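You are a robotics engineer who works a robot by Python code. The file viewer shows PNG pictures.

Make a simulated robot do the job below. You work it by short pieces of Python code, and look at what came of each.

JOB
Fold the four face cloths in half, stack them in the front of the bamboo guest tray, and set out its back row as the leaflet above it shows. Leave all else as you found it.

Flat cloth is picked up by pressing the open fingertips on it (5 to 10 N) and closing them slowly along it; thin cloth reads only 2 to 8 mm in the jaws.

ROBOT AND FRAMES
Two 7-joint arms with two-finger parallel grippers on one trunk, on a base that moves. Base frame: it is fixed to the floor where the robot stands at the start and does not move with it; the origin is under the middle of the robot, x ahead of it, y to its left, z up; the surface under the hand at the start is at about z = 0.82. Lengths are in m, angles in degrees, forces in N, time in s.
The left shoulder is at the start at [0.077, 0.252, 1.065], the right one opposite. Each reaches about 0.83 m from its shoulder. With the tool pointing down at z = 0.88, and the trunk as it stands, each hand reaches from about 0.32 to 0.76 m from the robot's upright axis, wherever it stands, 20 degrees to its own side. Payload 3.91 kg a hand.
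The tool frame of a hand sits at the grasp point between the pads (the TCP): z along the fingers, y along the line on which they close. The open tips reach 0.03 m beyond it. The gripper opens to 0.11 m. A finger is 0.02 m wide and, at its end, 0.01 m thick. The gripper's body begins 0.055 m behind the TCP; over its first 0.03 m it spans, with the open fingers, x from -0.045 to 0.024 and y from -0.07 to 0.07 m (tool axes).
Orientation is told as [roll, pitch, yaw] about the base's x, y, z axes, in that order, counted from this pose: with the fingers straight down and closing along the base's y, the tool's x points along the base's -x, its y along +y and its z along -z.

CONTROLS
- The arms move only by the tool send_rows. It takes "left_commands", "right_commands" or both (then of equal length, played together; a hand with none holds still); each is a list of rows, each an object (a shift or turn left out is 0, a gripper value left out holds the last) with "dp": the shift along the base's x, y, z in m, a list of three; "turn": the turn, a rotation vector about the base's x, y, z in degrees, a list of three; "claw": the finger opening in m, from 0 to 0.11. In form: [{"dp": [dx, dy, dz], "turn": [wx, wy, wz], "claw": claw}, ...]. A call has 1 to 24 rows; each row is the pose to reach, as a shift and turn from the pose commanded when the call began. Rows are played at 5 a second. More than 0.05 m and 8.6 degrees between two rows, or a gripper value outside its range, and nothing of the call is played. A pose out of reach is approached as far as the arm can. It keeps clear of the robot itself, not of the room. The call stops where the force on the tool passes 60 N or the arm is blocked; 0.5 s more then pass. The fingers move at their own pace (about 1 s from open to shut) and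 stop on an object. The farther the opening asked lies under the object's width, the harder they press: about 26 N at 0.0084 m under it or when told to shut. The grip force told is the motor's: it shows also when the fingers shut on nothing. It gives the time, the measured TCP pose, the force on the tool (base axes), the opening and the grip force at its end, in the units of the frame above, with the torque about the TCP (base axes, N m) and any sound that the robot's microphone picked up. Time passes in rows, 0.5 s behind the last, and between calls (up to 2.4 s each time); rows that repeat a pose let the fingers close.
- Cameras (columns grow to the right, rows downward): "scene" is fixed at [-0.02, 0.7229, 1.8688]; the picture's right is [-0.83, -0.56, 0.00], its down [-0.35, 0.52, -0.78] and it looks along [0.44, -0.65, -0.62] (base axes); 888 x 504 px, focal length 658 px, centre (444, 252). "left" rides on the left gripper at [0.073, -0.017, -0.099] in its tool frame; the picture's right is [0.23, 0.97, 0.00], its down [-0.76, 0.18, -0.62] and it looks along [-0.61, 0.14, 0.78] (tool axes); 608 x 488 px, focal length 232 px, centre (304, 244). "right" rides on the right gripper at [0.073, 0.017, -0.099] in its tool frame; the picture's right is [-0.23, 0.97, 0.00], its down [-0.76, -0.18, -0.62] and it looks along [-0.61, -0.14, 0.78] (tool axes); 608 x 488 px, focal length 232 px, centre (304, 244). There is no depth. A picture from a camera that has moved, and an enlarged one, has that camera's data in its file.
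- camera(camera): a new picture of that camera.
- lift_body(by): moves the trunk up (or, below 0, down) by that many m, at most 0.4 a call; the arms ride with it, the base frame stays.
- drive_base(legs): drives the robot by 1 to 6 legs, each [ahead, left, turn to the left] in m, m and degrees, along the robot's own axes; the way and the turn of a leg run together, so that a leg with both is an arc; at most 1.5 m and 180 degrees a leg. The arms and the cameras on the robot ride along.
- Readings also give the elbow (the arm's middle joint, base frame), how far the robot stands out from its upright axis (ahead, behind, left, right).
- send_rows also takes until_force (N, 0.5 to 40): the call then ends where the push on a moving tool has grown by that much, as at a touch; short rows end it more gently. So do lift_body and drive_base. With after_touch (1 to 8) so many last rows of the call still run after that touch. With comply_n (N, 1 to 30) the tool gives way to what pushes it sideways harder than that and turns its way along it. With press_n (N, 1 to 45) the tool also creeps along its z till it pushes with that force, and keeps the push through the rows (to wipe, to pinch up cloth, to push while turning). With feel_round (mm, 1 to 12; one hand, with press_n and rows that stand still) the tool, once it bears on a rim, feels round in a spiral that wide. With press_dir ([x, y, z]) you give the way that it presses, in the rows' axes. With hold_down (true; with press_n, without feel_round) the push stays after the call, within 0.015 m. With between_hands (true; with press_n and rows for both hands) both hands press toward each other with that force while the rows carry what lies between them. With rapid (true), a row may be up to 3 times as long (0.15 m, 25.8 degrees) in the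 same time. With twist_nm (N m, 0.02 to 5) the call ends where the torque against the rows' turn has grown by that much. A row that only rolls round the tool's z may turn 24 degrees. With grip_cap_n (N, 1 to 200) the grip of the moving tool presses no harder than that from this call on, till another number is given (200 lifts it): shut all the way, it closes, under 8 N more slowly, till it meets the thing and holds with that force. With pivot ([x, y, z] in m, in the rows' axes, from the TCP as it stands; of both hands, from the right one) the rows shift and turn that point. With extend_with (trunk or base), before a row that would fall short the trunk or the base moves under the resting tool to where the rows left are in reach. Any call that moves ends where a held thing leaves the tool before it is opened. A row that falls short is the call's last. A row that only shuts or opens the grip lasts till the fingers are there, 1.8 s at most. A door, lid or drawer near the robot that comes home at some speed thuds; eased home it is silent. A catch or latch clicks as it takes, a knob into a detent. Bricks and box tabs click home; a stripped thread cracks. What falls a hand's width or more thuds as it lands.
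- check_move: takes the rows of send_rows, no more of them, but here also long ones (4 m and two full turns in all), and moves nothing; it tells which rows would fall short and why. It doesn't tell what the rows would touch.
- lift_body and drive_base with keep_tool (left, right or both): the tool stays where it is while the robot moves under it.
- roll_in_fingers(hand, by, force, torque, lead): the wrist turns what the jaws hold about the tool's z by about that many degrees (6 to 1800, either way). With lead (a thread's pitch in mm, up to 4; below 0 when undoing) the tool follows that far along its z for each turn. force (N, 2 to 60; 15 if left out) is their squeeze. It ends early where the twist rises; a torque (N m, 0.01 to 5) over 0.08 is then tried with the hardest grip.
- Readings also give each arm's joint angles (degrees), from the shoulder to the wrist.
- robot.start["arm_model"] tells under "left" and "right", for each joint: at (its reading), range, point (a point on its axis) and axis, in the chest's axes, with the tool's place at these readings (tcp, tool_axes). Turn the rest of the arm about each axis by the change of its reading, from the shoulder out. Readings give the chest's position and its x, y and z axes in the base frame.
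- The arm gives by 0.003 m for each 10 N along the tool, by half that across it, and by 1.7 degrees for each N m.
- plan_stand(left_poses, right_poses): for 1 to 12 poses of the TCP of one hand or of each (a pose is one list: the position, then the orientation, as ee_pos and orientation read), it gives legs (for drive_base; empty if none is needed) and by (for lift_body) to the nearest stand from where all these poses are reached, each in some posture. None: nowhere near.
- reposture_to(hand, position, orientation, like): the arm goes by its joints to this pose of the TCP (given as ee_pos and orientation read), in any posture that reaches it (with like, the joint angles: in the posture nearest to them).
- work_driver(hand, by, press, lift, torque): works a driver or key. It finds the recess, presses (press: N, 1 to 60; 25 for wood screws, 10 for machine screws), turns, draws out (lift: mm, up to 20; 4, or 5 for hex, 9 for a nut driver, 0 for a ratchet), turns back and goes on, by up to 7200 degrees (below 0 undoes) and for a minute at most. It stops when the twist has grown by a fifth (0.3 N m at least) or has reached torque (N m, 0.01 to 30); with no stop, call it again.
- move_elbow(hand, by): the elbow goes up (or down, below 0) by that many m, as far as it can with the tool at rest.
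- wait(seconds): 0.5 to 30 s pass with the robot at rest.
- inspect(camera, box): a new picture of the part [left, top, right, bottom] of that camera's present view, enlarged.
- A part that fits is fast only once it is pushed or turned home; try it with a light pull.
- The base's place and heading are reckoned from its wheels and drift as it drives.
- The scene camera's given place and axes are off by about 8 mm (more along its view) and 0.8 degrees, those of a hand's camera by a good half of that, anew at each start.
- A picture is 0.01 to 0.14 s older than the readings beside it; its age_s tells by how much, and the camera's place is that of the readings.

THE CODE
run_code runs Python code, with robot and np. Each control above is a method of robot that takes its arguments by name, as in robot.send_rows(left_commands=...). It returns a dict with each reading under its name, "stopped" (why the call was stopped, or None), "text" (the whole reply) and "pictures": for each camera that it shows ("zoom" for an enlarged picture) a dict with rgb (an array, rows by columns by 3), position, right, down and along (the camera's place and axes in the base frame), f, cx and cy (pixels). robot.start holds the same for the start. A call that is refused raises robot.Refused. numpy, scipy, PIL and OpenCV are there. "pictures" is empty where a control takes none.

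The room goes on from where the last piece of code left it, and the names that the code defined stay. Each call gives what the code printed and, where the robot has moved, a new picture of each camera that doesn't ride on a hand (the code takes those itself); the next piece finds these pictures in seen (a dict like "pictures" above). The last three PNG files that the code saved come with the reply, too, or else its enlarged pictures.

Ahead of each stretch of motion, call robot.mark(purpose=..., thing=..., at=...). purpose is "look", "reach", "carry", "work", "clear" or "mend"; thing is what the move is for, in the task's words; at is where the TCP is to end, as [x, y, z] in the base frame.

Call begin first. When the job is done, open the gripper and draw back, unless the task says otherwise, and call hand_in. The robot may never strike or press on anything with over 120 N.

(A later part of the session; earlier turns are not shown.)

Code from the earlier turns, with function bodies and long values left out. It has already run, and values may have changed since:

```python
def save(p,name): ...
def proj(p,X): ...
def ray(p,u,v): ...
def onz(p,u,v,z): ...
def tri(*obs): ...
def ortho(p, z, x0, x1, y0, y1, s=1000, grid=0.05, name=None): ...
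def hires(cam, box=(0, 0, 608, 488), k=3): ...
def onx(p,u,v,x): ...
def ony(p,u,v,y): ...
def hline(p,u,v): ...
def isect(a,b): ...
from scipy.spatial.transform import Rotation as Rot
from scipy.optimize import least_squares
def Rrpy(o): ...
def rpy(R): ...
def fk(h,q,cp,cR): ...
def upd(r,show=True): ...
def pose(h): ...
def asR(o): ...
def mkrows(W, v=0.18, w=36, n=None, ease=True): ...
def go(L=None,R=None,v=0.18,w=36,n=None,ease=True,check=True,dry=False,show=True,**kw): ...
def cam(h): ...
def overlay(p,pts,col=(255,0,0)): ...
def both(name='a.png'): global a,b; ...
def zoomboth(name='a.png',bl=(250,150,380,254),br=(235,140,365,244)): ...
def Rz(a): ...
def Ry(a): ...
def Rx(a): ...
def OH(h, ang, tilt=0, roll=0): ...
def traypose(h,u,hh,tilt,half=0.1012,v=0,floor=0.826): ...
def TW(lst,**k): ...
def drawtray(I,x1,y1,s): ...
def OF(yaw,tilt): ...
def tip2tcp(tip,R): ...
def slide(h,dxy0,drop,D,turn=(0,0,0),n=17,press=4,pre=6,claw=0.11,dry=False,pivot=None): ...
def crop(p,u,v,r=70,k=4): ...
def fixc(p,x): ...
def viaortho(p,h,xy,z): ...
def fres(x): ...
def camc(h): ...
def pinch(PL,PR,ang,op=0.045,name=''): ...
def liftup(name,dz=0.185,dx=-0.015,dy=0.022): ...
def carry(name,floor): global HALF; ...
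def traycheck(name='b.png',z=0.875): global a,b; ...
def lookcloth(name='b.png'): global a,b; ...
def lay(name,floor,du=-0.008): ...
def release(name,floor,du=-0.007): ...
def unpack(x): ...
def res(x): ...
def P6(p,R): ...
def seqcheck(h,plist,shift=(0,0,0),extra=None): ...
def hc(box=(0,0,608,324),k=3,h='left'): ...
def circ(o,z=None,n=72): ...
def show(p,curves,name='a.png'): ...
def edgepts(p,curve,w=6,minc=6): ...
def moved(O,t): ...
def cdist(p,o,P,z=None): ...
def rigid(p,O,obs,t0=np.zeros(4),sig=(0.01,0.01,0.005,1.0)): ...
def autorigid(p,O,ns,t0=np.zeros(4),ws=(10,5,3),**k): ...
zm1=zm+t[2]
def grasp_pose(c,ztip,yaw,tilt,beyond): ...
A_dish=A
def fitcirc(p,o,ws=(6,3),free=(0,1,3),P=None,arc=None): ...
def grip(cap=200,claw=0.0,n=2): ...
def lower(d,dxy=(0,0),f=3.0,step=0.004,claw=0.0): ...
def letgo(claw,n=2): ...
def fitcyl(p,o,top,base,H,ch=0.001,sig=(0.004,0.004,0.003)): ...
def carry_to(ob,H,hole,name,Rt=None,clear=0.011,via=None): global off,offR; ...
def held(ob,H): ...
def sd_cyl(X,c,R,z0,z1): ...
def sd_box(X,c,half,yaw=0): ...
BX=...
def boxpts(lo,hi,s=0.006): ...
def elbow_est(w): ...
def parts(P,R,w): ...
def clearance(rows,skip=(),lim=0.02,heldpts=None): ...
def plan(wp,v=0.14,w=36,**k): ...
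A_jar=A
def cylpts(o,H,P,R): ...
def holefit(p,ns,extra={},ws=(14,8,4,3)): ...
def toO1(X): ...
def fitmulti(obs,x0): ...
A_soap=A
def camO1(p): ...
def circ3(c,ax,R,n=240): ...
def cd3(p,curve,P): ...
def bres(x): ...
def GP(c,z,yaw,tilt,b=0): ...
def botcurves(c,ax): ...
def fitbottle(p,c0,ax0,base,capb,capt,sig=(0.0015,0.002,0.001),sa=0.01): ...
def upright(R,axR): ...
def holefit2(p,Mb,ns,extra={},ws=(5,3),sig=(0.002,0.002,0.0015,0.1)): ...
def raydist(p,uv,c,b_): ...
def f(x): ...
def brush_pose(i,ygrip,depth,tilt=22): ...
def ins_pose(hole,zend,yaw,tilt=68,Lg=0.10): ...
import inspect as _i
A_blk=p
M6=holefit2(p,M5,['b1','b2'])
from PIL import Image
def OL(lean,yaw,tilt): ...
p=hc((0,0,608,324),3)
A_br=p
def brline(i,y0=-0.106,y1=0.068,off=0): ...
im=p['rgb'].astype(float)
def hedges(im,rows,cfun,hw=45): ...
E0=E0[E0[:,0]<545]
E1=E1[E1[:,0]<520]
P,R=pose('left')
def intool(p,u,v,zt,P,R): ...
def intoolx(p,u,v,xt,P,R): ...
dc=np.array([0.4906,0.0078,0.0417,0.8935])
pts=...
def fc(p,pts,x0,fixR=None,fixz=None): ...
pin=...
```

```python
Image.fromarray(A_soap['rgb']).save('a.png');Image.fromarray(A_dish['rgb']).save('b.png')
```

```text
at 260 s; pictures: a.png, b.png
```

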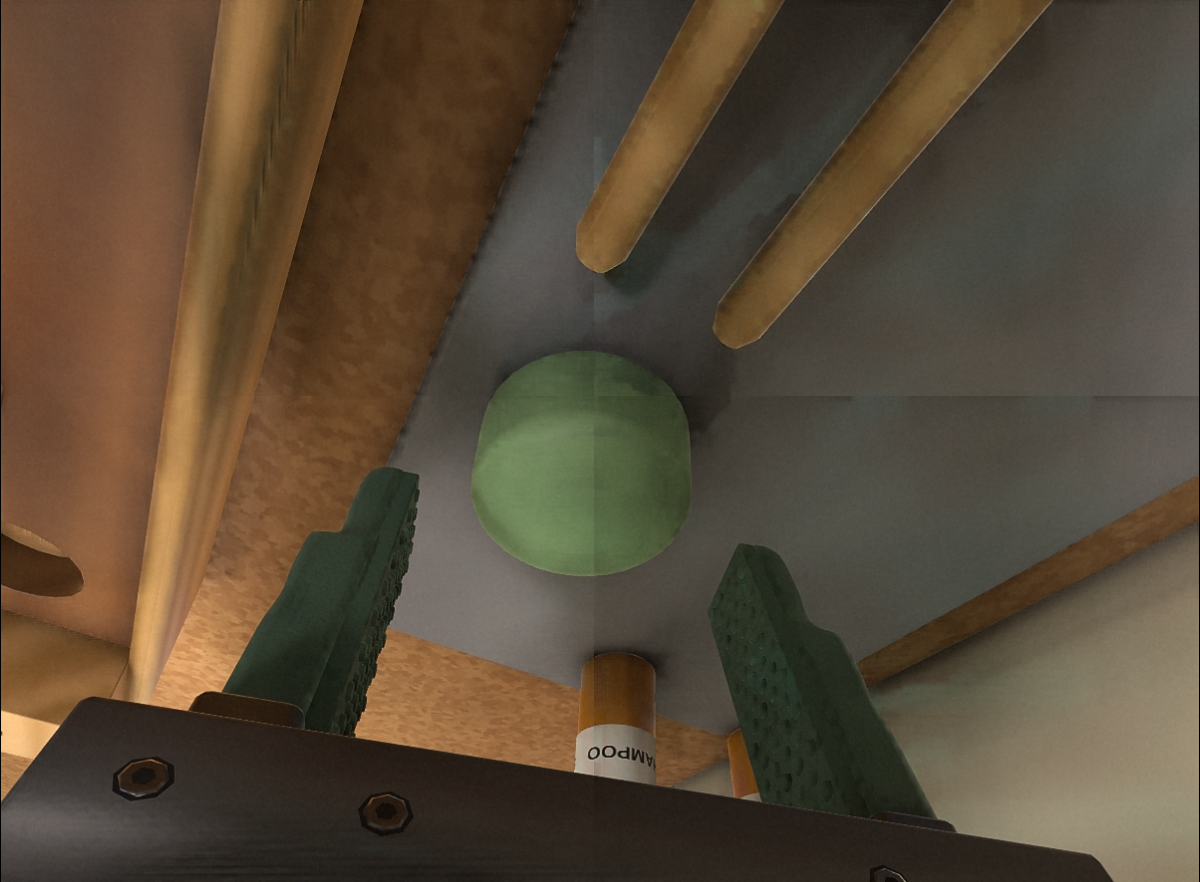

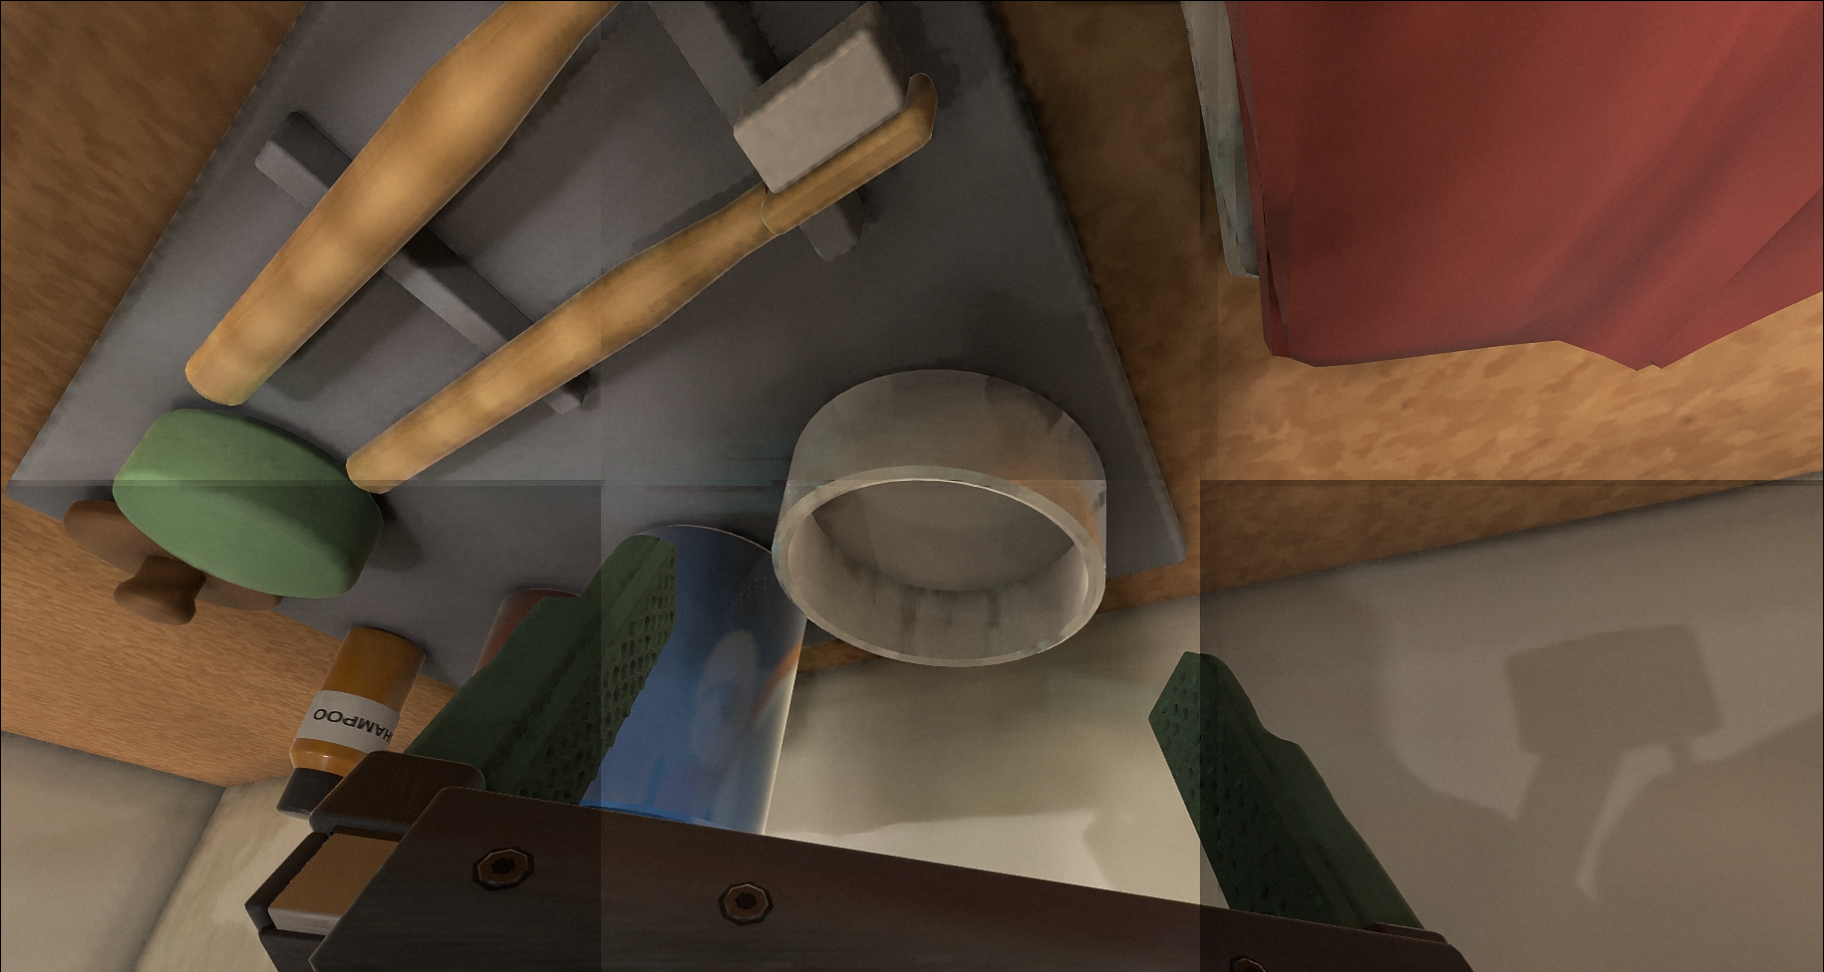

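```python
def width(n1,n2,f1):
    d=(n2-n1)[:2];d/=np.linalg.norm(d);e=(f1-n1)[:2];return abs(e[0]*d[1]-e[1]*d[0])
print('mat w soap',width(onz(A_soap,578,2,zm1),onz(A_soap,392,460,zm1),onz(A_soap,1190,480,zm1)),width(onz(A_soap,578,2,zm1),onz(A_soap,392,460,zm1),onz(A_soap,862,659,zm1)))
print('mat w dish',width(onz(A_dish,303,2,zm1),onz(A_dish,7,487,zm1),onz(A_dish,1186,560,zm1)))
print('mat w now',width(onz(p,1108,2,zm1),onz(p,940,760,zm1),onz(p,272,788,zm1)),width(onz(p,1108,2,zm1),onz(p,940,760,zm1),onz(p,222,2,zm1)))
for z0 in(0.836,0.838,0.840):
    print(z0,'rest dish',onz(A_dish,270,140,z0),onz(A_dish,581,404,z0),'base',onz(A_dish,299,111,zm1),onz(A_dish,591,375,zm1))
    print('   now',onz(p,755,485,z0),onz(p,985,528,z0))
for z0 in(0.841,0.8435,0.846):
    print(z0,'ends soap',onz(A_soap,594,268,z0),onz(A_soap,727,343,z0),'ends dish',onz(A_dish,207,392,z0),onz(A_dish,360,480,z0))
```

```text
mat w soap 0.18459209832375204 0.1842698750769931
mat w dish 0.18460276920420837
mat w now 0.18222420708929113 0.18347558357391033
0.836 rest dish [ 0.5856 -0.0363  0.836 ] [ 0.6464 -0.0395  0.836 ] base [ 0.5866 -0.0307  0.8317] [ 0.6443 -0.0341  0.8317]
   now [ 0.6465 -0.0333  0.836 ] [ 0.586  -0.0318  0.836 ]
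0.838 rest dish [ 0.5858 -0.034   0.838 ] [ 0.6456 -0.0372  0.838 ] base [ 0.5866 -0.0307  0.8317] [ 0.6443 -0.0341  0.8317]
   now [ 0.6462 -0.0332  0.838 ] [ 0.5864 -0.0318  0.838 ]
0.84 rest dish [ 0.5859 -0.0317  0.84  ] [ 0.6448 -0.0348  0.84  ] base [ 0.5866 -0.0307  0.8317] [ 0.6443 -0.0341  0.8317]
   now [ 0.6459 -0.0332  0.84  ] [ 0.5868 -0.0317  0.84  ]
0.841 ends soap [ 0.5951 -0.1109  0.841 ] [ 0.6275 -0.1124  0.841 ] ends dish [ 0.5962 -0.1177  0.841 ] [ 0.6292 -0.1186  0.841 ]
0.8435 ends soap [ 0.5945 -0.1096  0.8435] [ 0.6263 -0.1111  0.8435] ends dish [ 0.5962 -0.113   0.8435] [ 0.6285 -0.1139  0.8435]
0.846 ends soap [ 0.594  -0.1083  0.846 ] [ 0.6252 -0.1097  0.846 ] ends dish [ 0.5961 -0.1083  0.846 ] [ 0.6278 -0.1092  0.846 ]
at 260 s; pictures: none, as the robot has not moved
```

```python
BR=np.array([0.6019-0.042*0.05-0.0005,0.8442,0.05,0.0,0.6335-0.042*0.0454-0.0005,0.8442,0.0454,0.0,0.0055])
g,Rg,c,b_=brush_pose(0,-0.006,0.005);print(g,rpy(Rg))
r=go(L=[(g+[0,0,0.018],Rg,0.021),(g,Rg,0.021)],n=6,ease=False,until_force=4)
p=hc((150,0,450,324),4)
show(p,[])
```

```text
[0.6021 0.0052 0.867 ] [ 0.     22.     87.1376]
t 261.6 stopped: None
  left [0.6023, 0.0055, 0.8666] [-0.3, 21.8, 86.9] F [0.5, -0.5, 0.7] w 0.0223 0.0 elb [0.3229, 0.2, 1.0419] q [117.4, 32.0, -84.2, 60.6, 104.4, -81.1, 114.8]
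  right [0.4026, -0.511, 1.0034] [-0.1, 0.3, 84.9] F [0.1, -0.2, 0.0] w 0.0488 0.1 elb [0.1829, -0.7231, 1.1572] q [-27.0, 120.9, 74.6, 110.9, 108.2, -95.3, -35.4]
  | ["left joints allow a turn about the tool's z of: [280.0, -60.0]"]
at 262 s; pictures: scene, a.png
```

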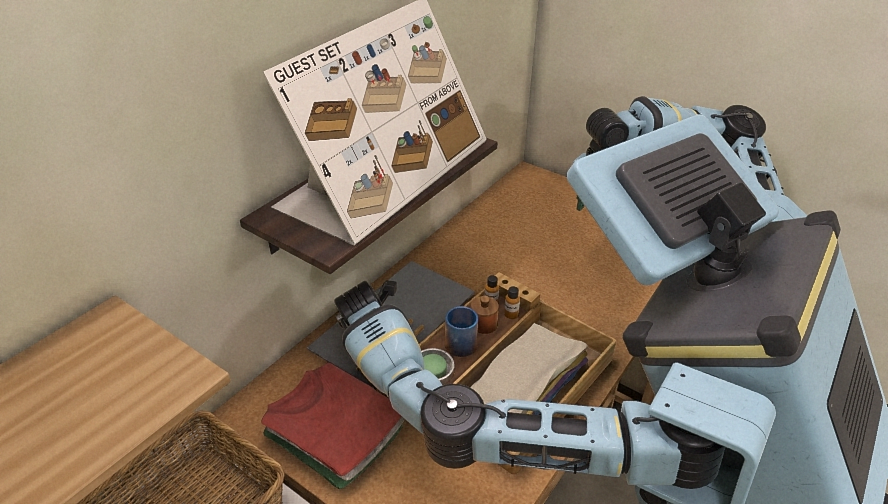

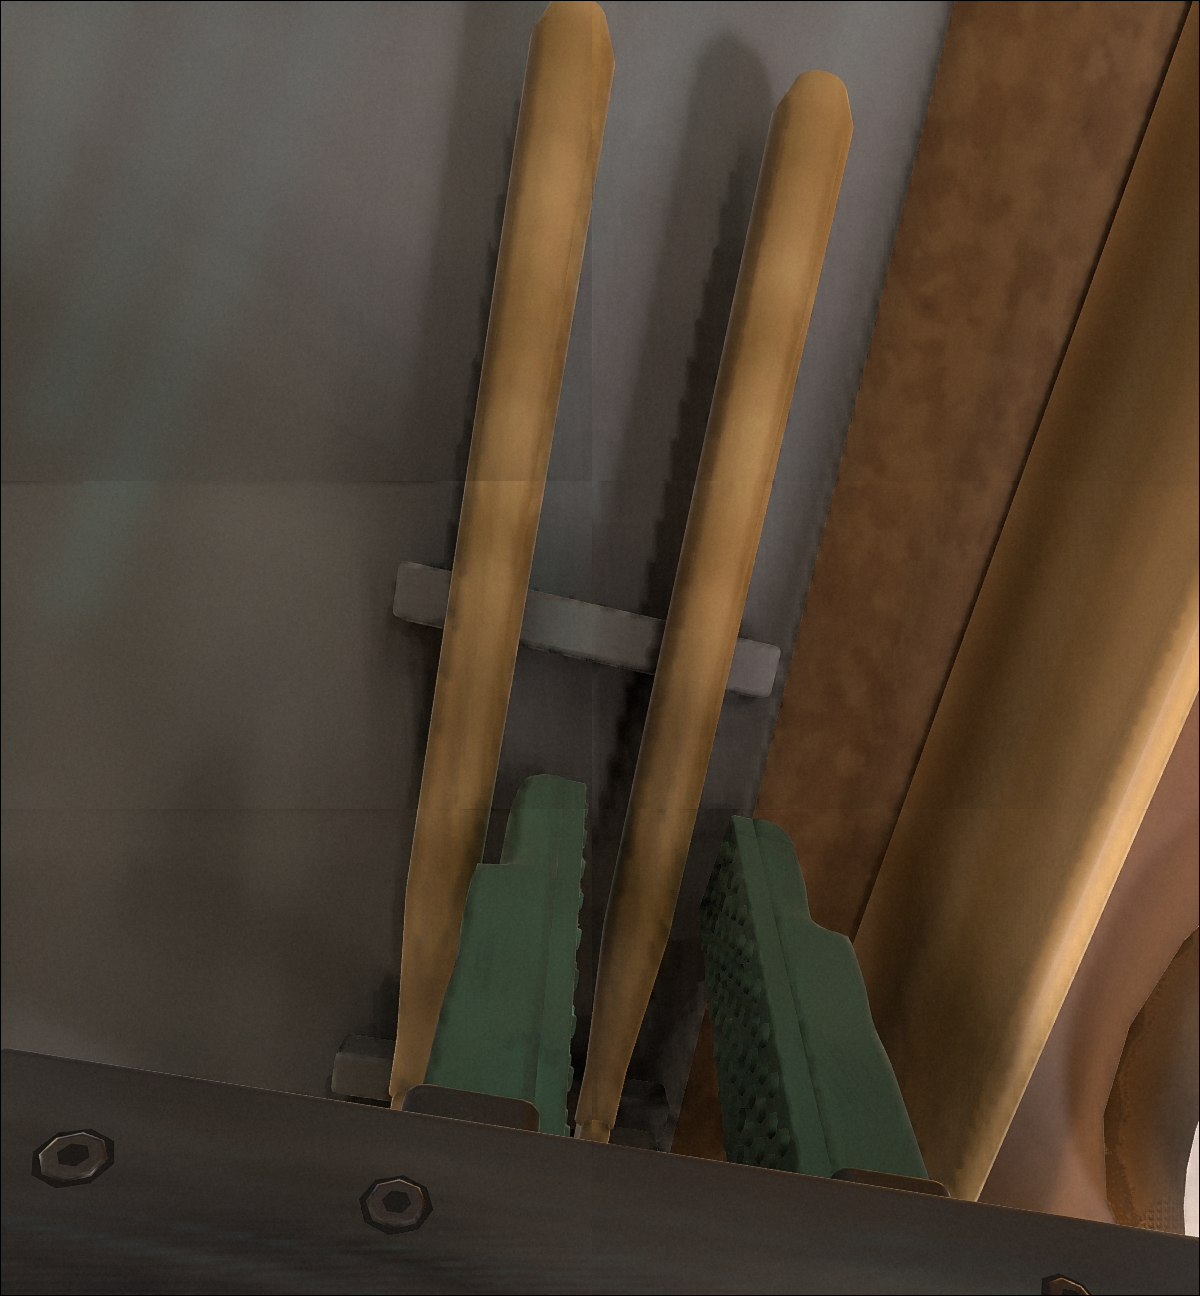

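```python
A_br2=p;im=p['rgb'].astype(float)
F0=hedges(im,range(160,780,20),lambda v:812-(v-130)*0.208,hw=70);F1=hedges(im,range(100,780,20),lambda v:570-(v-60)*0.155,hw=70)
def axisfit(p,E,z0):
    Lp=np.array([onz(p,e[1]+.5,e[0]+.5,z0) for e in E]);Rp=np.array([onz(p,e[2]+.5,e[0]+.5,z0) for e in E])
    a=np.polyfit(Lp[:,1]+0.06,Lp[:,0],1);b=np.polyfit(Rp[:,1]+0.06,Rp[:,0],1);return np.array([(a[1]+b[1])/2,(a[0]+b[0])/2,a[1]-b[1]])
for z0 in(0.838,0.841,0.844,0.847,0.85):
    a0,a1,b0,b1=axisfit(A_br,E0,z0),axisfit(A_br,E1,z0),axisfit(p,F0,z0),axisfit(p,F1,z0)
    print(z0,a0,b0,'spacing',round(a1[0]-a0[0],5),round(b1[0]-b0[0],5))
for z0 in(0.837,0.84,0.843):
    print(z0,'rest',np.linalg.norm(onz(A_br,756,468,z0)-onz(A_br,987,514,z0)).round(4),np.linalg.norm(onz(p,396,590,z0)-onz(p,776,672,z0)).round(4))
```

```text
0.838 [0.5987 0.05   0.0115] [0.5982 0.0449 0.0113] spacing 0.03281 0.03313
0.841 [0.599  0.05   0.0113] [0.5987 0.0449 0.0111] spacing 0.03229 0.03247
0.844 [0.5994 0.05   0.0111] [0.5991 0.0449 0.0108] spacing 0.03177 0.03182
0.847 [0.5997 0.05   0.0109] [0.5996 0.0449 0.0106] spacing 0.03125 0.03116
0.85 [0.6    0.05   0.0107] [0.6    0.0449 0.0104] spacing 0.03073 0.0305
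0.837 rest 0.0601 0.0598
0.84 rest 0.0592 0.0586
0.843 rest 0.0582 0.0574
at 262 s; pictures: none, as the robot has not moved
```

```python
r=grip(25,n=1)
P,R=pose('left')
def brushpts(P,R,c,b_,yend,Lb=0.176):
    e=c+b_*(yend-c[1])/b_[1];ax=e+np.linspace(0,Lb,30)[:,None]*b_;T=(ax-P)@R
    pts=[T+d for d in([0,0.0055,0],[0,-0.0055,0],[0.002,0,0.005],[-0.002,0,-0.005])]+[T[-6:]+[0,0.015,0]]
    return np.vstack(pts),R.T@(e-P),R.T@b_
HB,eT,aT=brushpts(P,R,c,b_,-0.1072);print(eT,aT)
from scipy.spatial.transform import Slerp
def standpath(P,R,hole,yaw,zend,mid):
    Rf=OF(yaw,68);sl=Slerp([0,1],Rot.from_matrix([R,Rf]));fin=np.r_[hole[:2],zend]-Rf@eT
    return [(np.array(m[1:]),sl(m[0]).as_matrix(),0.0) for m in mid]+[(fin,Rf,0.0)]
mid=[(0,P[0],P[1],P[2]+0.022),(0.25,0.603,-0.02,0.925),(0.55,0.598,-0.09,0.975),(0.85,0.575,-0.20,1.03),(0.98,0.515,-0.262,1.04)]
wp=standpath(P,R,M6['b1'],-5,0.916,mid);print(wp[-1][0])
try: print(plan(wp,v=0.16,skip=('br1',),heldpts=HB,lim=0.035))
except Exception as e: print(e)
```

```text
t 262.1 stopped: None
  left [0.6023, 0.0055, 0.8666] [-0.3, 21.8, 86.9] F [0.4, -0.5, 0.6] w 0.0101 26.4 elb [0.3229, 0.2, 1.0419] q [117.4, 32.0, -84.2, 60.6, 104.4, -81.1, 114.8]
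  right [0.4026, -0.511, 1.0034] [-0.1, 0.3, 84.9] F [0.0, -0.1, 0.0] w 0.0488 0.1 elb [0.1829, -0.7231, 1.1572] q [-27.0, 120.9, 74.6, 110.9, 108.2, -95.3, -35.4]
  | ["left joints allow a turn about the tool's z of: [280.0, -60.0]"]
[0.0965 0.0001 0.0627] [-0.9285  0.0022 -0.3714]
[ 0.4655 -0.267   1.0289]
CHECK 24 every row is in reach
close: [(('fing', 'br2'), 0.0031, 1), (('held', 'block'), 0.0053, 24), (('fing', 'table'), 0.0113, 1), (('wrist', 'shelf'), 0.0157, 8), (('held', 'table'), 0.0166, 1), (('held', 'br2'), 0.0167, 1), (('fing', 'tray'), 0.0195, 1), (('held', 'tray'), 0.0214, 10), (('held', 'bot1'), 0.0265, 24), (('body', 'tray'), 0.0266, 1), (('body', 'dish'), 0.0284, 1), (('held', 'shirts'), 0.0321, 1), (('body', 'tum'), 0.0322, 11)]
{('fing', 'tray'): (np.float64(0.01950827406784853), 1), ('fing', 'table'): (np.float64(0.011296532053562548), 1), ('fing', 'br2'): (np.float64(0.0030652619946505756), 1), ('body', 'dish'): (np.float64(0.028396045637016837), 1), ('body', 'tray'): (np.float64(0.026586584511521332), 1), ('held', 'tray'): (np.float64(0.021385110062000806), 10), ('held', 'shirts'): (np.float64(0.032088350653349904), 1), ('held', 'table'): (np.float64(0.01664037017396572), 1), ('held', 'br2'): (np.float64(0.01672611309688192), 1), ('wrist', 'shelf'): (np.float64(0.015682915002703933), 8), ('body', 'tum'): (np.float64(0.03216200315956979), 11), ('held', 'block'): (np.float64(0.005272999226424005), 24), ('held', 'bot1'): (np.float64(0.026492471738988912), 24)}
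at 262 s; pictures: scene
```

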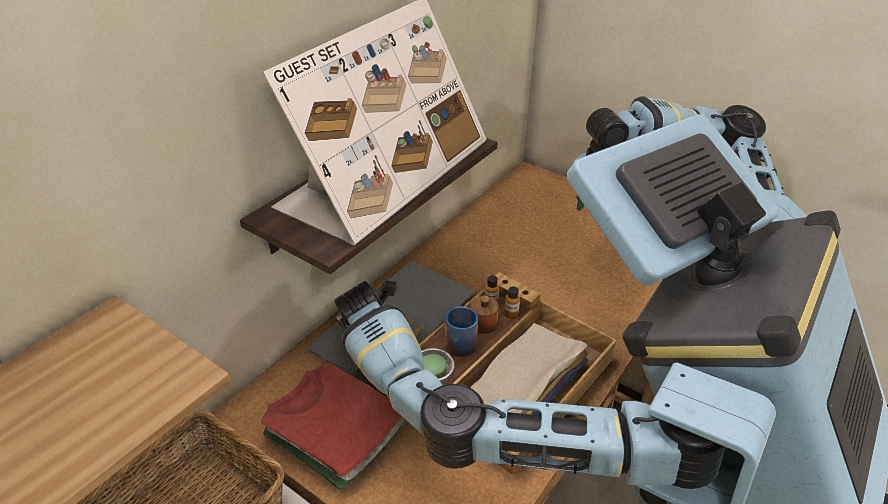

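```python
p=hc((150,0,450,324),4);A_br3=p
show(p,[P+np.array([eT+aT*s for s in np.linspace(0,0.17,35)])@R.T])
mid=[(0,P[0],P[1],P[2]+0.02),(0.25,0.604,-0.018,0.917),(0.55,0.602,-0.085,0.968),(0.85,0.578,-0.20,1.028),(0.98,0.515,-0.264,1.043)]
wp=standpath(P,R,M6['b1'],-5,0.919,mid);print(wp[-1][0])
rows=go(L=wp,v=0.16,dry=True);clearance(rows['left_commands'],skip=('br1',),heldpts=HB,lim=0.03)
D=np.array([x['dp'] for x in rows['left_commands']]);T=Rot.from_rotvec([x['turn'] for x in rows['left_commands']],degrees=True)
print(np.linalg.norm(np.diff(D,axis=0),axis=1).round(3));print(np.degrees((T[1:]*T[:-1].inv()).magnitude()).round(1))
fin,Rf,_=wp[-1]
print(seqcheck('left',[P6(a,b) for a,b,_ in wp]+[P6(fin-[0,0,0.056],Rf)]))
```

```text
[ 0.4655 -0.267   1.0319]
CHECK 24 every row is in reach
close: [(('fing', 'br2'), 0.0031, 1), (('held', 'block'), 0.0083, 24), (('fing', 'table'), 0.0114, 1), (('held', 'table'), 0.0167, 1), (('held', 'br2'), 0.0167, 1), (('fing', 'tray'), 0.0195, 1), (('wrist', 'shelf'), 0.0227, 8), (('held', 'tray'), 0.0228, 9), (('held', 'bot1'), 0.0266, 24), (('body', 'tray'), 0.0266, 1), (('body', 'dish'), 0.0284, 1), (('body', 'tum'), 0.0297, 12)]
[0.012 0.008 0.007 0.008 0.009 0.01  0.012 0.014 0.015 0.016 0.017 0.018 0.022 0.024 0.024 0.024 0.023 0.026 0.032 0.029 0.024 0.023 0.012]
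[0.5 4.2 7.  8.2 7.8 6.4 6.2 6.2 6.2 6.2 6.2 6.3 6.5 6.5 6.4 6.1 5.6 5.6 5.5 4.1 2.1 1.  0.2]
every row is in reach
at 262 s; pictures: scene, a.png
```

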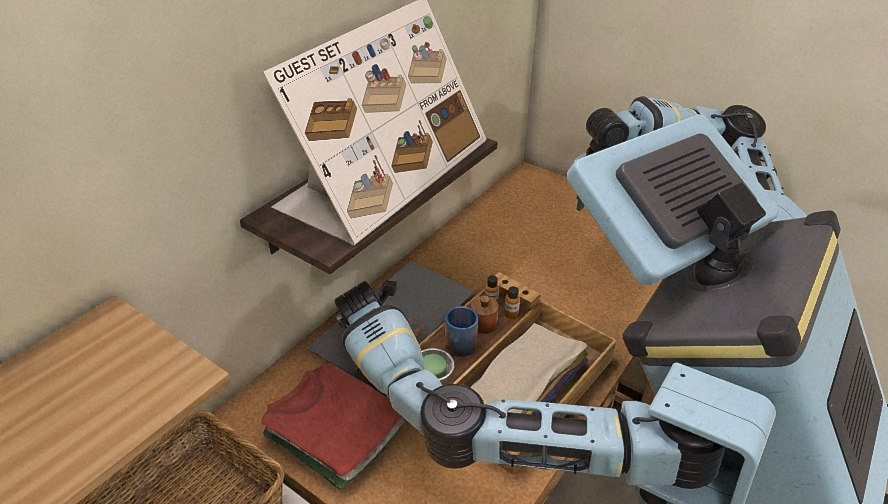

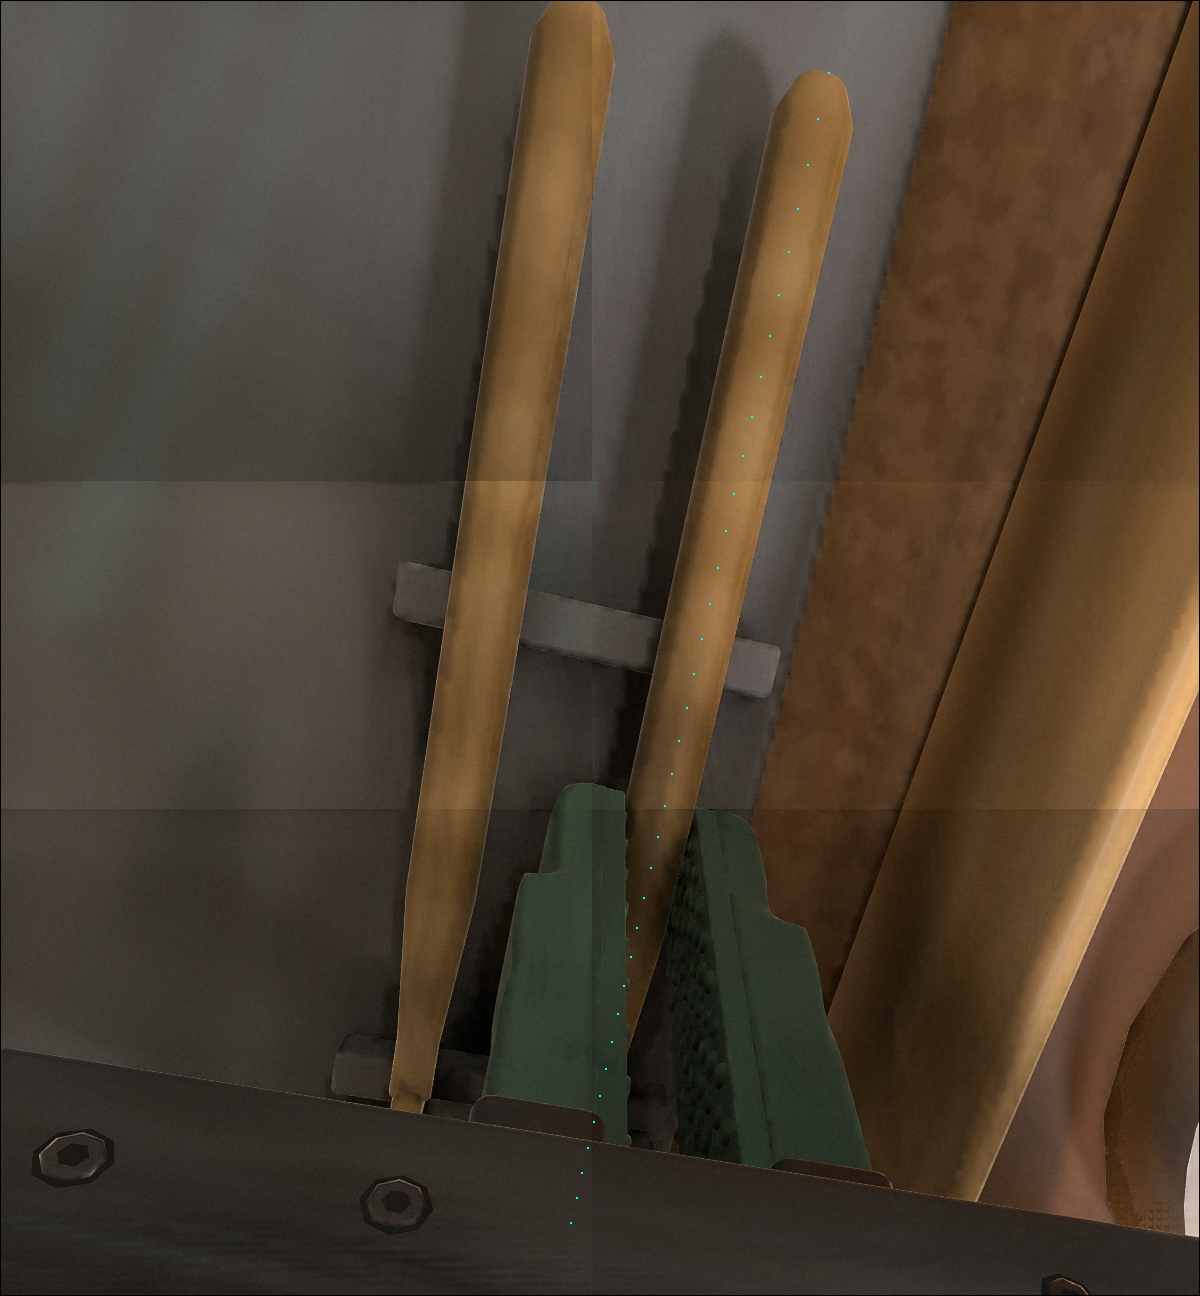

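```python
robot.mark(purpose='carry',thing='first toothbrush',at=[float(x) for x in fin-[0,0,0.053]])
r=go(L=wp,v=0.16)
del BX['br1']
p=hc((150,0,450,324),4);B1=p
P,R=pose('left')
show(p,[P+np.array([eT+aT*s for s in np.linspace(0,0.17,35)])@R.T,circ(M6['b1']),circ(M6['b2'])])
```

```text
t 267.3 stopped: None
  left [0.4651, -0.2668, 1.0323] [-1.0, -68.0, -4.1] F [4.8, 1.7, -0.9] w 0.0101 25.7 elb [0.3301, 0.0413, 1.194] q [146.6, 3.7, -103.3, 112.3, 42.6, -90.2, 111.1]
  right [0.4027, -0.511, 1.0034] [-0.1, 0.3, 84.9] F [0.0, -0.3, 0.1] w 0.0488 0.1 elb [0.183, -0.7231, 1.156] q [-27.0, 120.9, 74.6, 110.8, 108.3, -95.4, -35.4]
  | ["left joints allow a turn about the tool's z of: [80.0, -140.0]"]
at 267 s; pictures: scene, a.png
```

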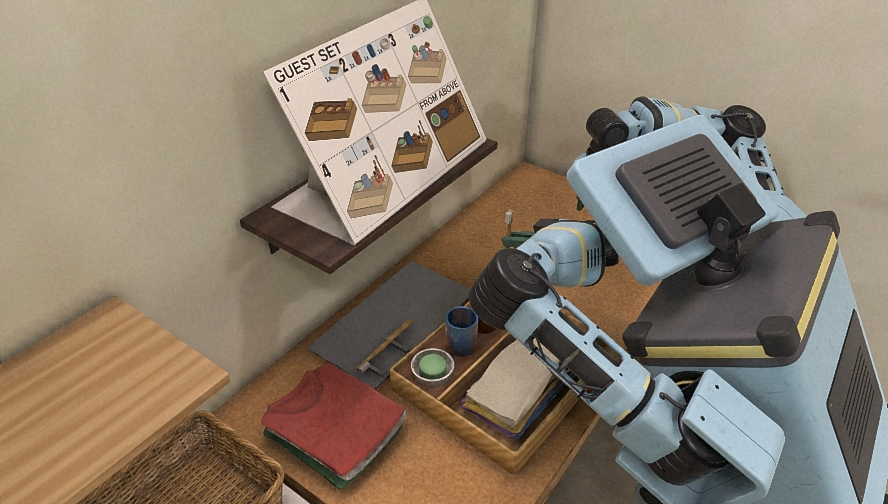

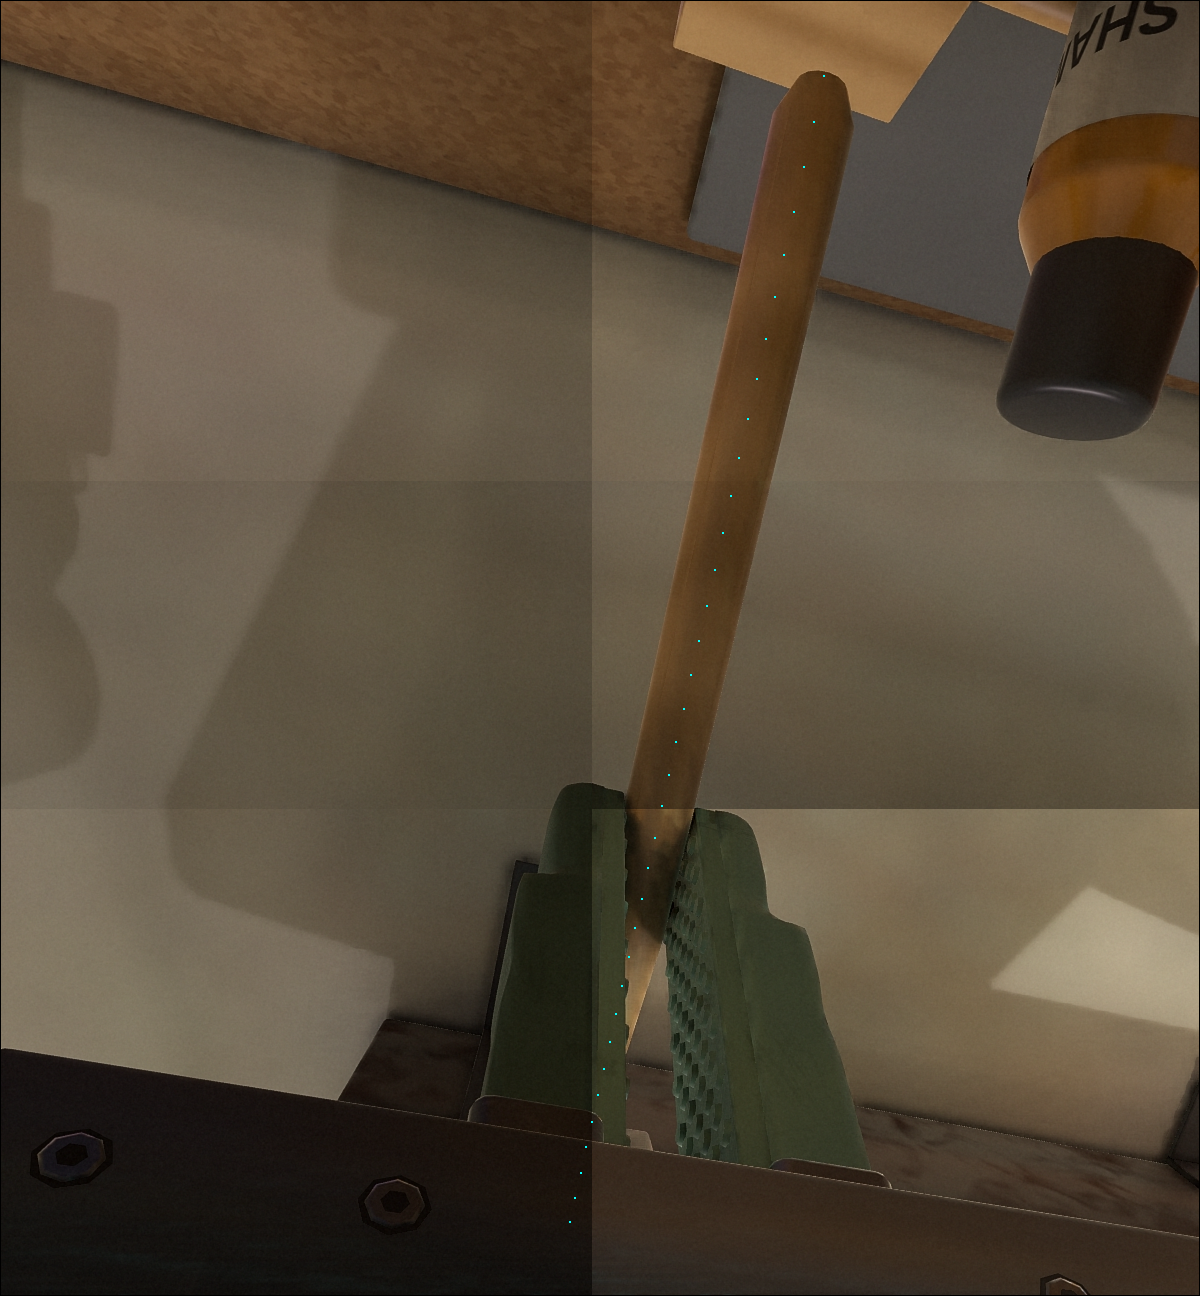

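```python
ZB=0.9039
Image.fromarray(A_blk['rgb'][180:320,370:510]).resize((980,980),Image.BICUBIC).save('a.png')
pw=hc((250,0,550,150),6);B1w=pw
show(pw,[circ([0.4933,-0.222,0.0105,0.947])]);Image.open('a.png').save('b.png')
Image.fromarray(A_blk['rgb'][180:320,370:510]).resize((980,980),Image.BICUBIC).save('a.png')
z=robot.inspect(camera='scene',box=[450,195,598,279])
Image.fromarray(z['pictures']['zoom']['rgb']).save('c.png')
```

```text
at 267 s; pictures: b.png, a.png, c.png
```

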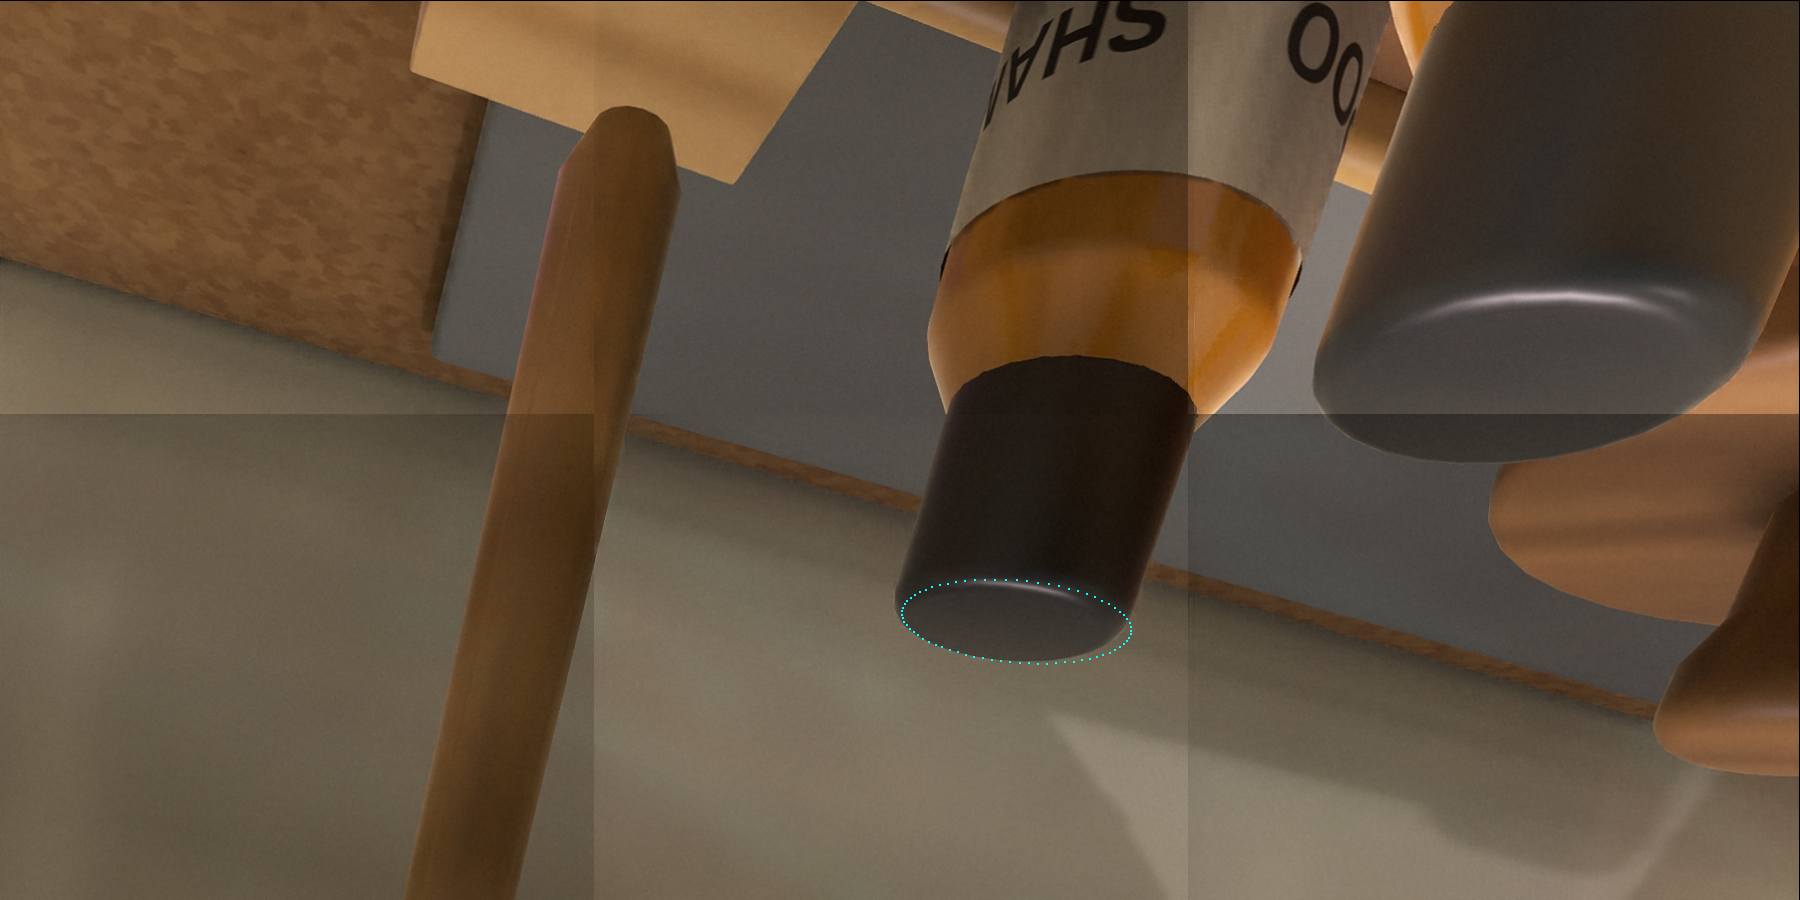

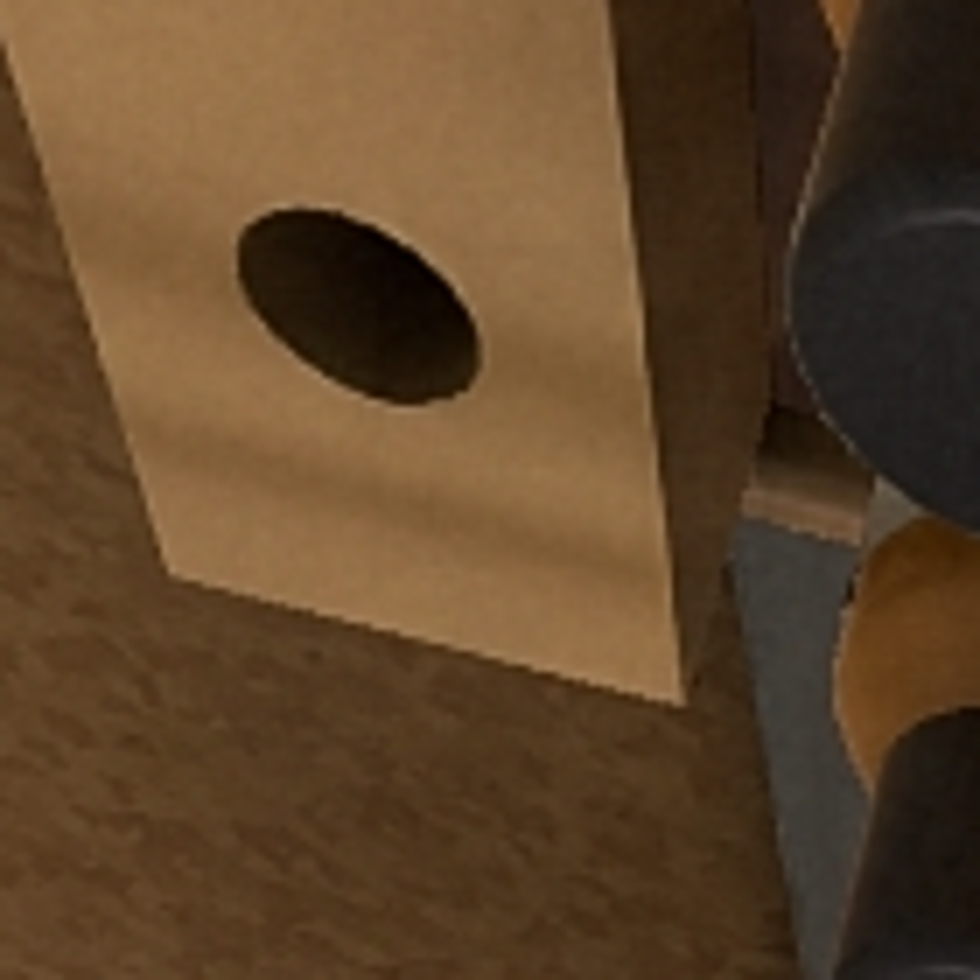

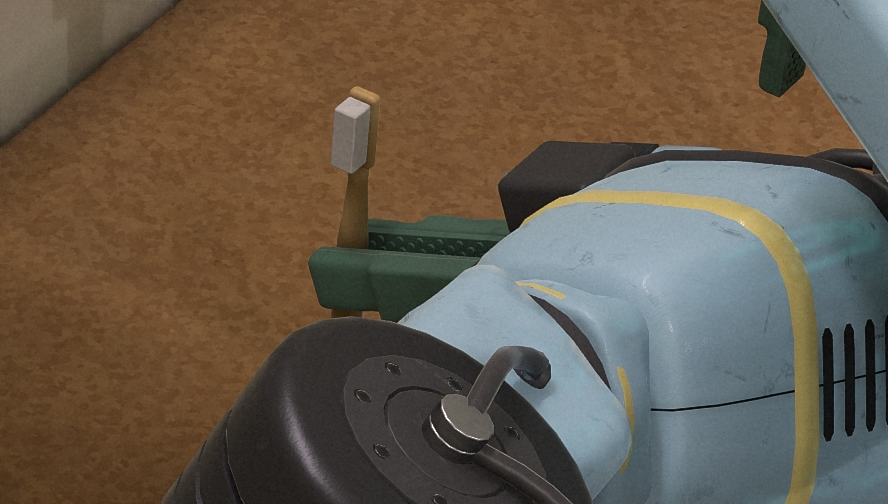

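```python
K1=onz(A_blk,370+168/7,180+574/7,ZB);K2=onz(A_blk,370+686/7,180+708/7,ZB);print(K1,K2,np.linalg.norm(K1-K2))
for z0 in(0.901,0.9039,0.906):
    k1=onz(pw,411,70,z0);k2=onz(pw,735,184,z0);print(z0,k1,k2,np.linalg.norm(k1-k2).round(4),(k1+k2-K1-K2)/2)
P,R=pose('left');print('end',P+R@eT,'axis',R@aT)
# handle silhouette in this picture -> lateral offset and apparent radius vs model axis
Ls=np.array([(558,180),(509,410),(457,660),(406,895)]);Rs=np.array([(681,195),(632,415),(570,660),(516,895)])
cE=P+R@eT;bE=R@aT
print(raydist(pw,Ls,cE,bE),raydist(pw,Rs,cE,bE))
Image.fromarray(pw['rgb'][60:300,480:760]).resize((1120,960),Image.BICUBIC).save('a.png')
```

```text
[ 0.5149 -0.29    0.9039] [ 0.519  -0.2545  0.9039] 0.03576595620755527
0.901 [ 0.5222 -0.2915  0.901 ] [ 0.5263 -0.2546  0.901 ] 0.0371 [ 0.0073 -0.0009 -0.0029]
0.9039 [ 0.517  -0.2911  0.9039] [ 0.5209 -0.2553  0.9039] 0.036 [ 0.002 -0.001  0.   ]
0.906 [ 0.5132 -0.2909  0.906 ] [ 0.5171 -0.2558  0.906 ] 0.0352 [-0.0018 -0.0011  0.0021]
end [ 0.487  -0.2694  0.9194] axis [0.0042 0.0084 1.    ]
[0.0055 0.0055 0.0054 0.0056] [0.0052 0.0054 0.0049 0.005 ]
at 267 s; pictures: a.png
```

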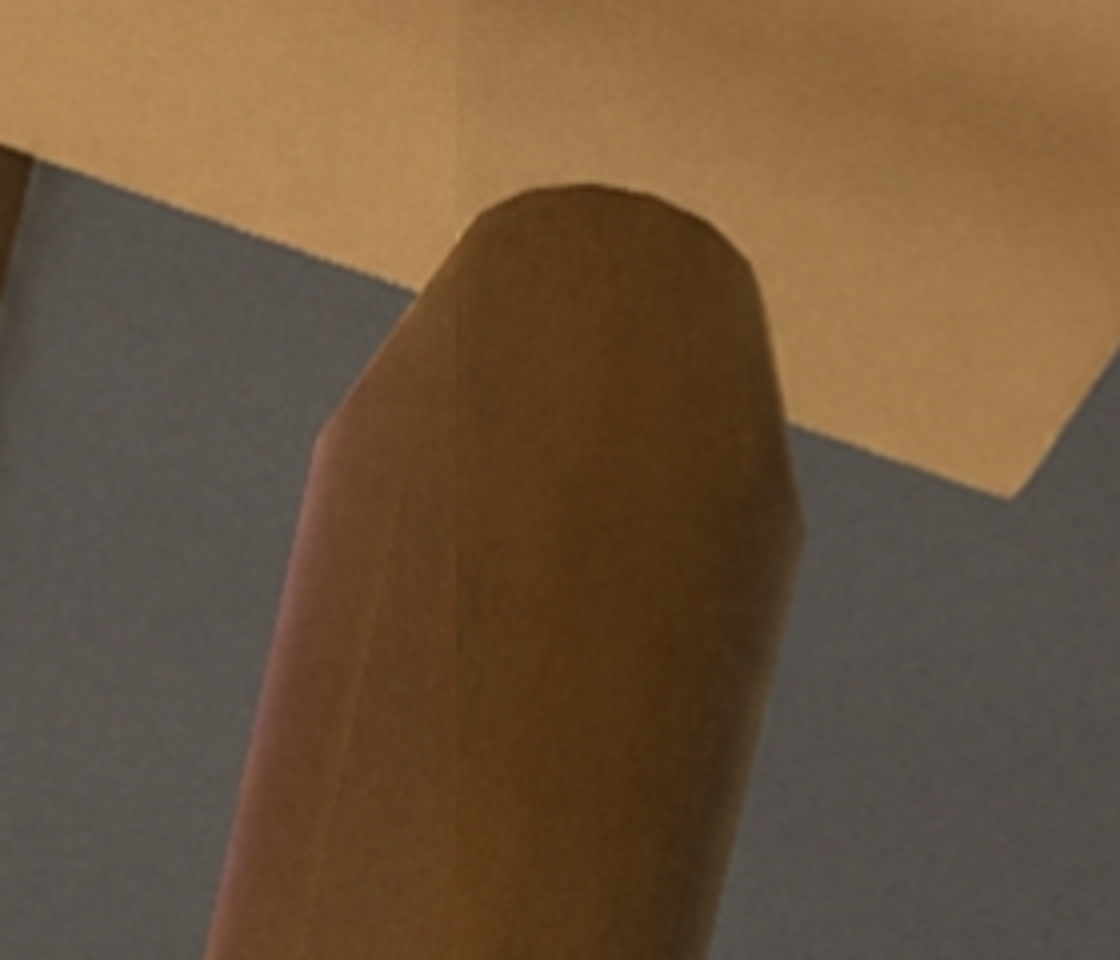

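```python
r=lower(0.012,dxy=(0.0012,-0.0002),f=2.5,step=0.004)
pw=hc((280,0,430,90),6);B2w=pw
P,R=pose('left');print('end',P+R@eT)
hb=M6['b1']+[0.001,-0.001,0,0.0005]
show(pw,[circ(hb),circ(np.r_[(P+R@eT)[:2],0.0035,(P+R@eT)[2]+0.002])])
```

```text
t 268.3 stopped: None
  left [0.4667, -0.2677, 1.0193] [-1.1, -67.9, -4.0] F [4.9, 2.0, -1.2] w 0.0101 25.8 elb [0.333, 0.039, 1.1861] q [145.1, 3.2, -104.3, 112.1, 41.1, -90.3, 112.0]
  right [0.4027, -0.511, 1.0033] [-0.1, 0.3, 84.9] F [0.2, -0.3, 0.1] w 0.0488 0.0 elb [0.183, -0.7231, 1.156] q [-27.0, 120.9, 74.6, 110.8, 108.2, -95.4, -35.4]
  | ["left joints allow a turn about the tool's z of: [90.0, -140.0]"]
went down 0.013 torque [-0.11, 0.1, -0.27]
end [ 0.4884 -0.2703  0.9063]
at 268 s; pictures: scene, a.png
```

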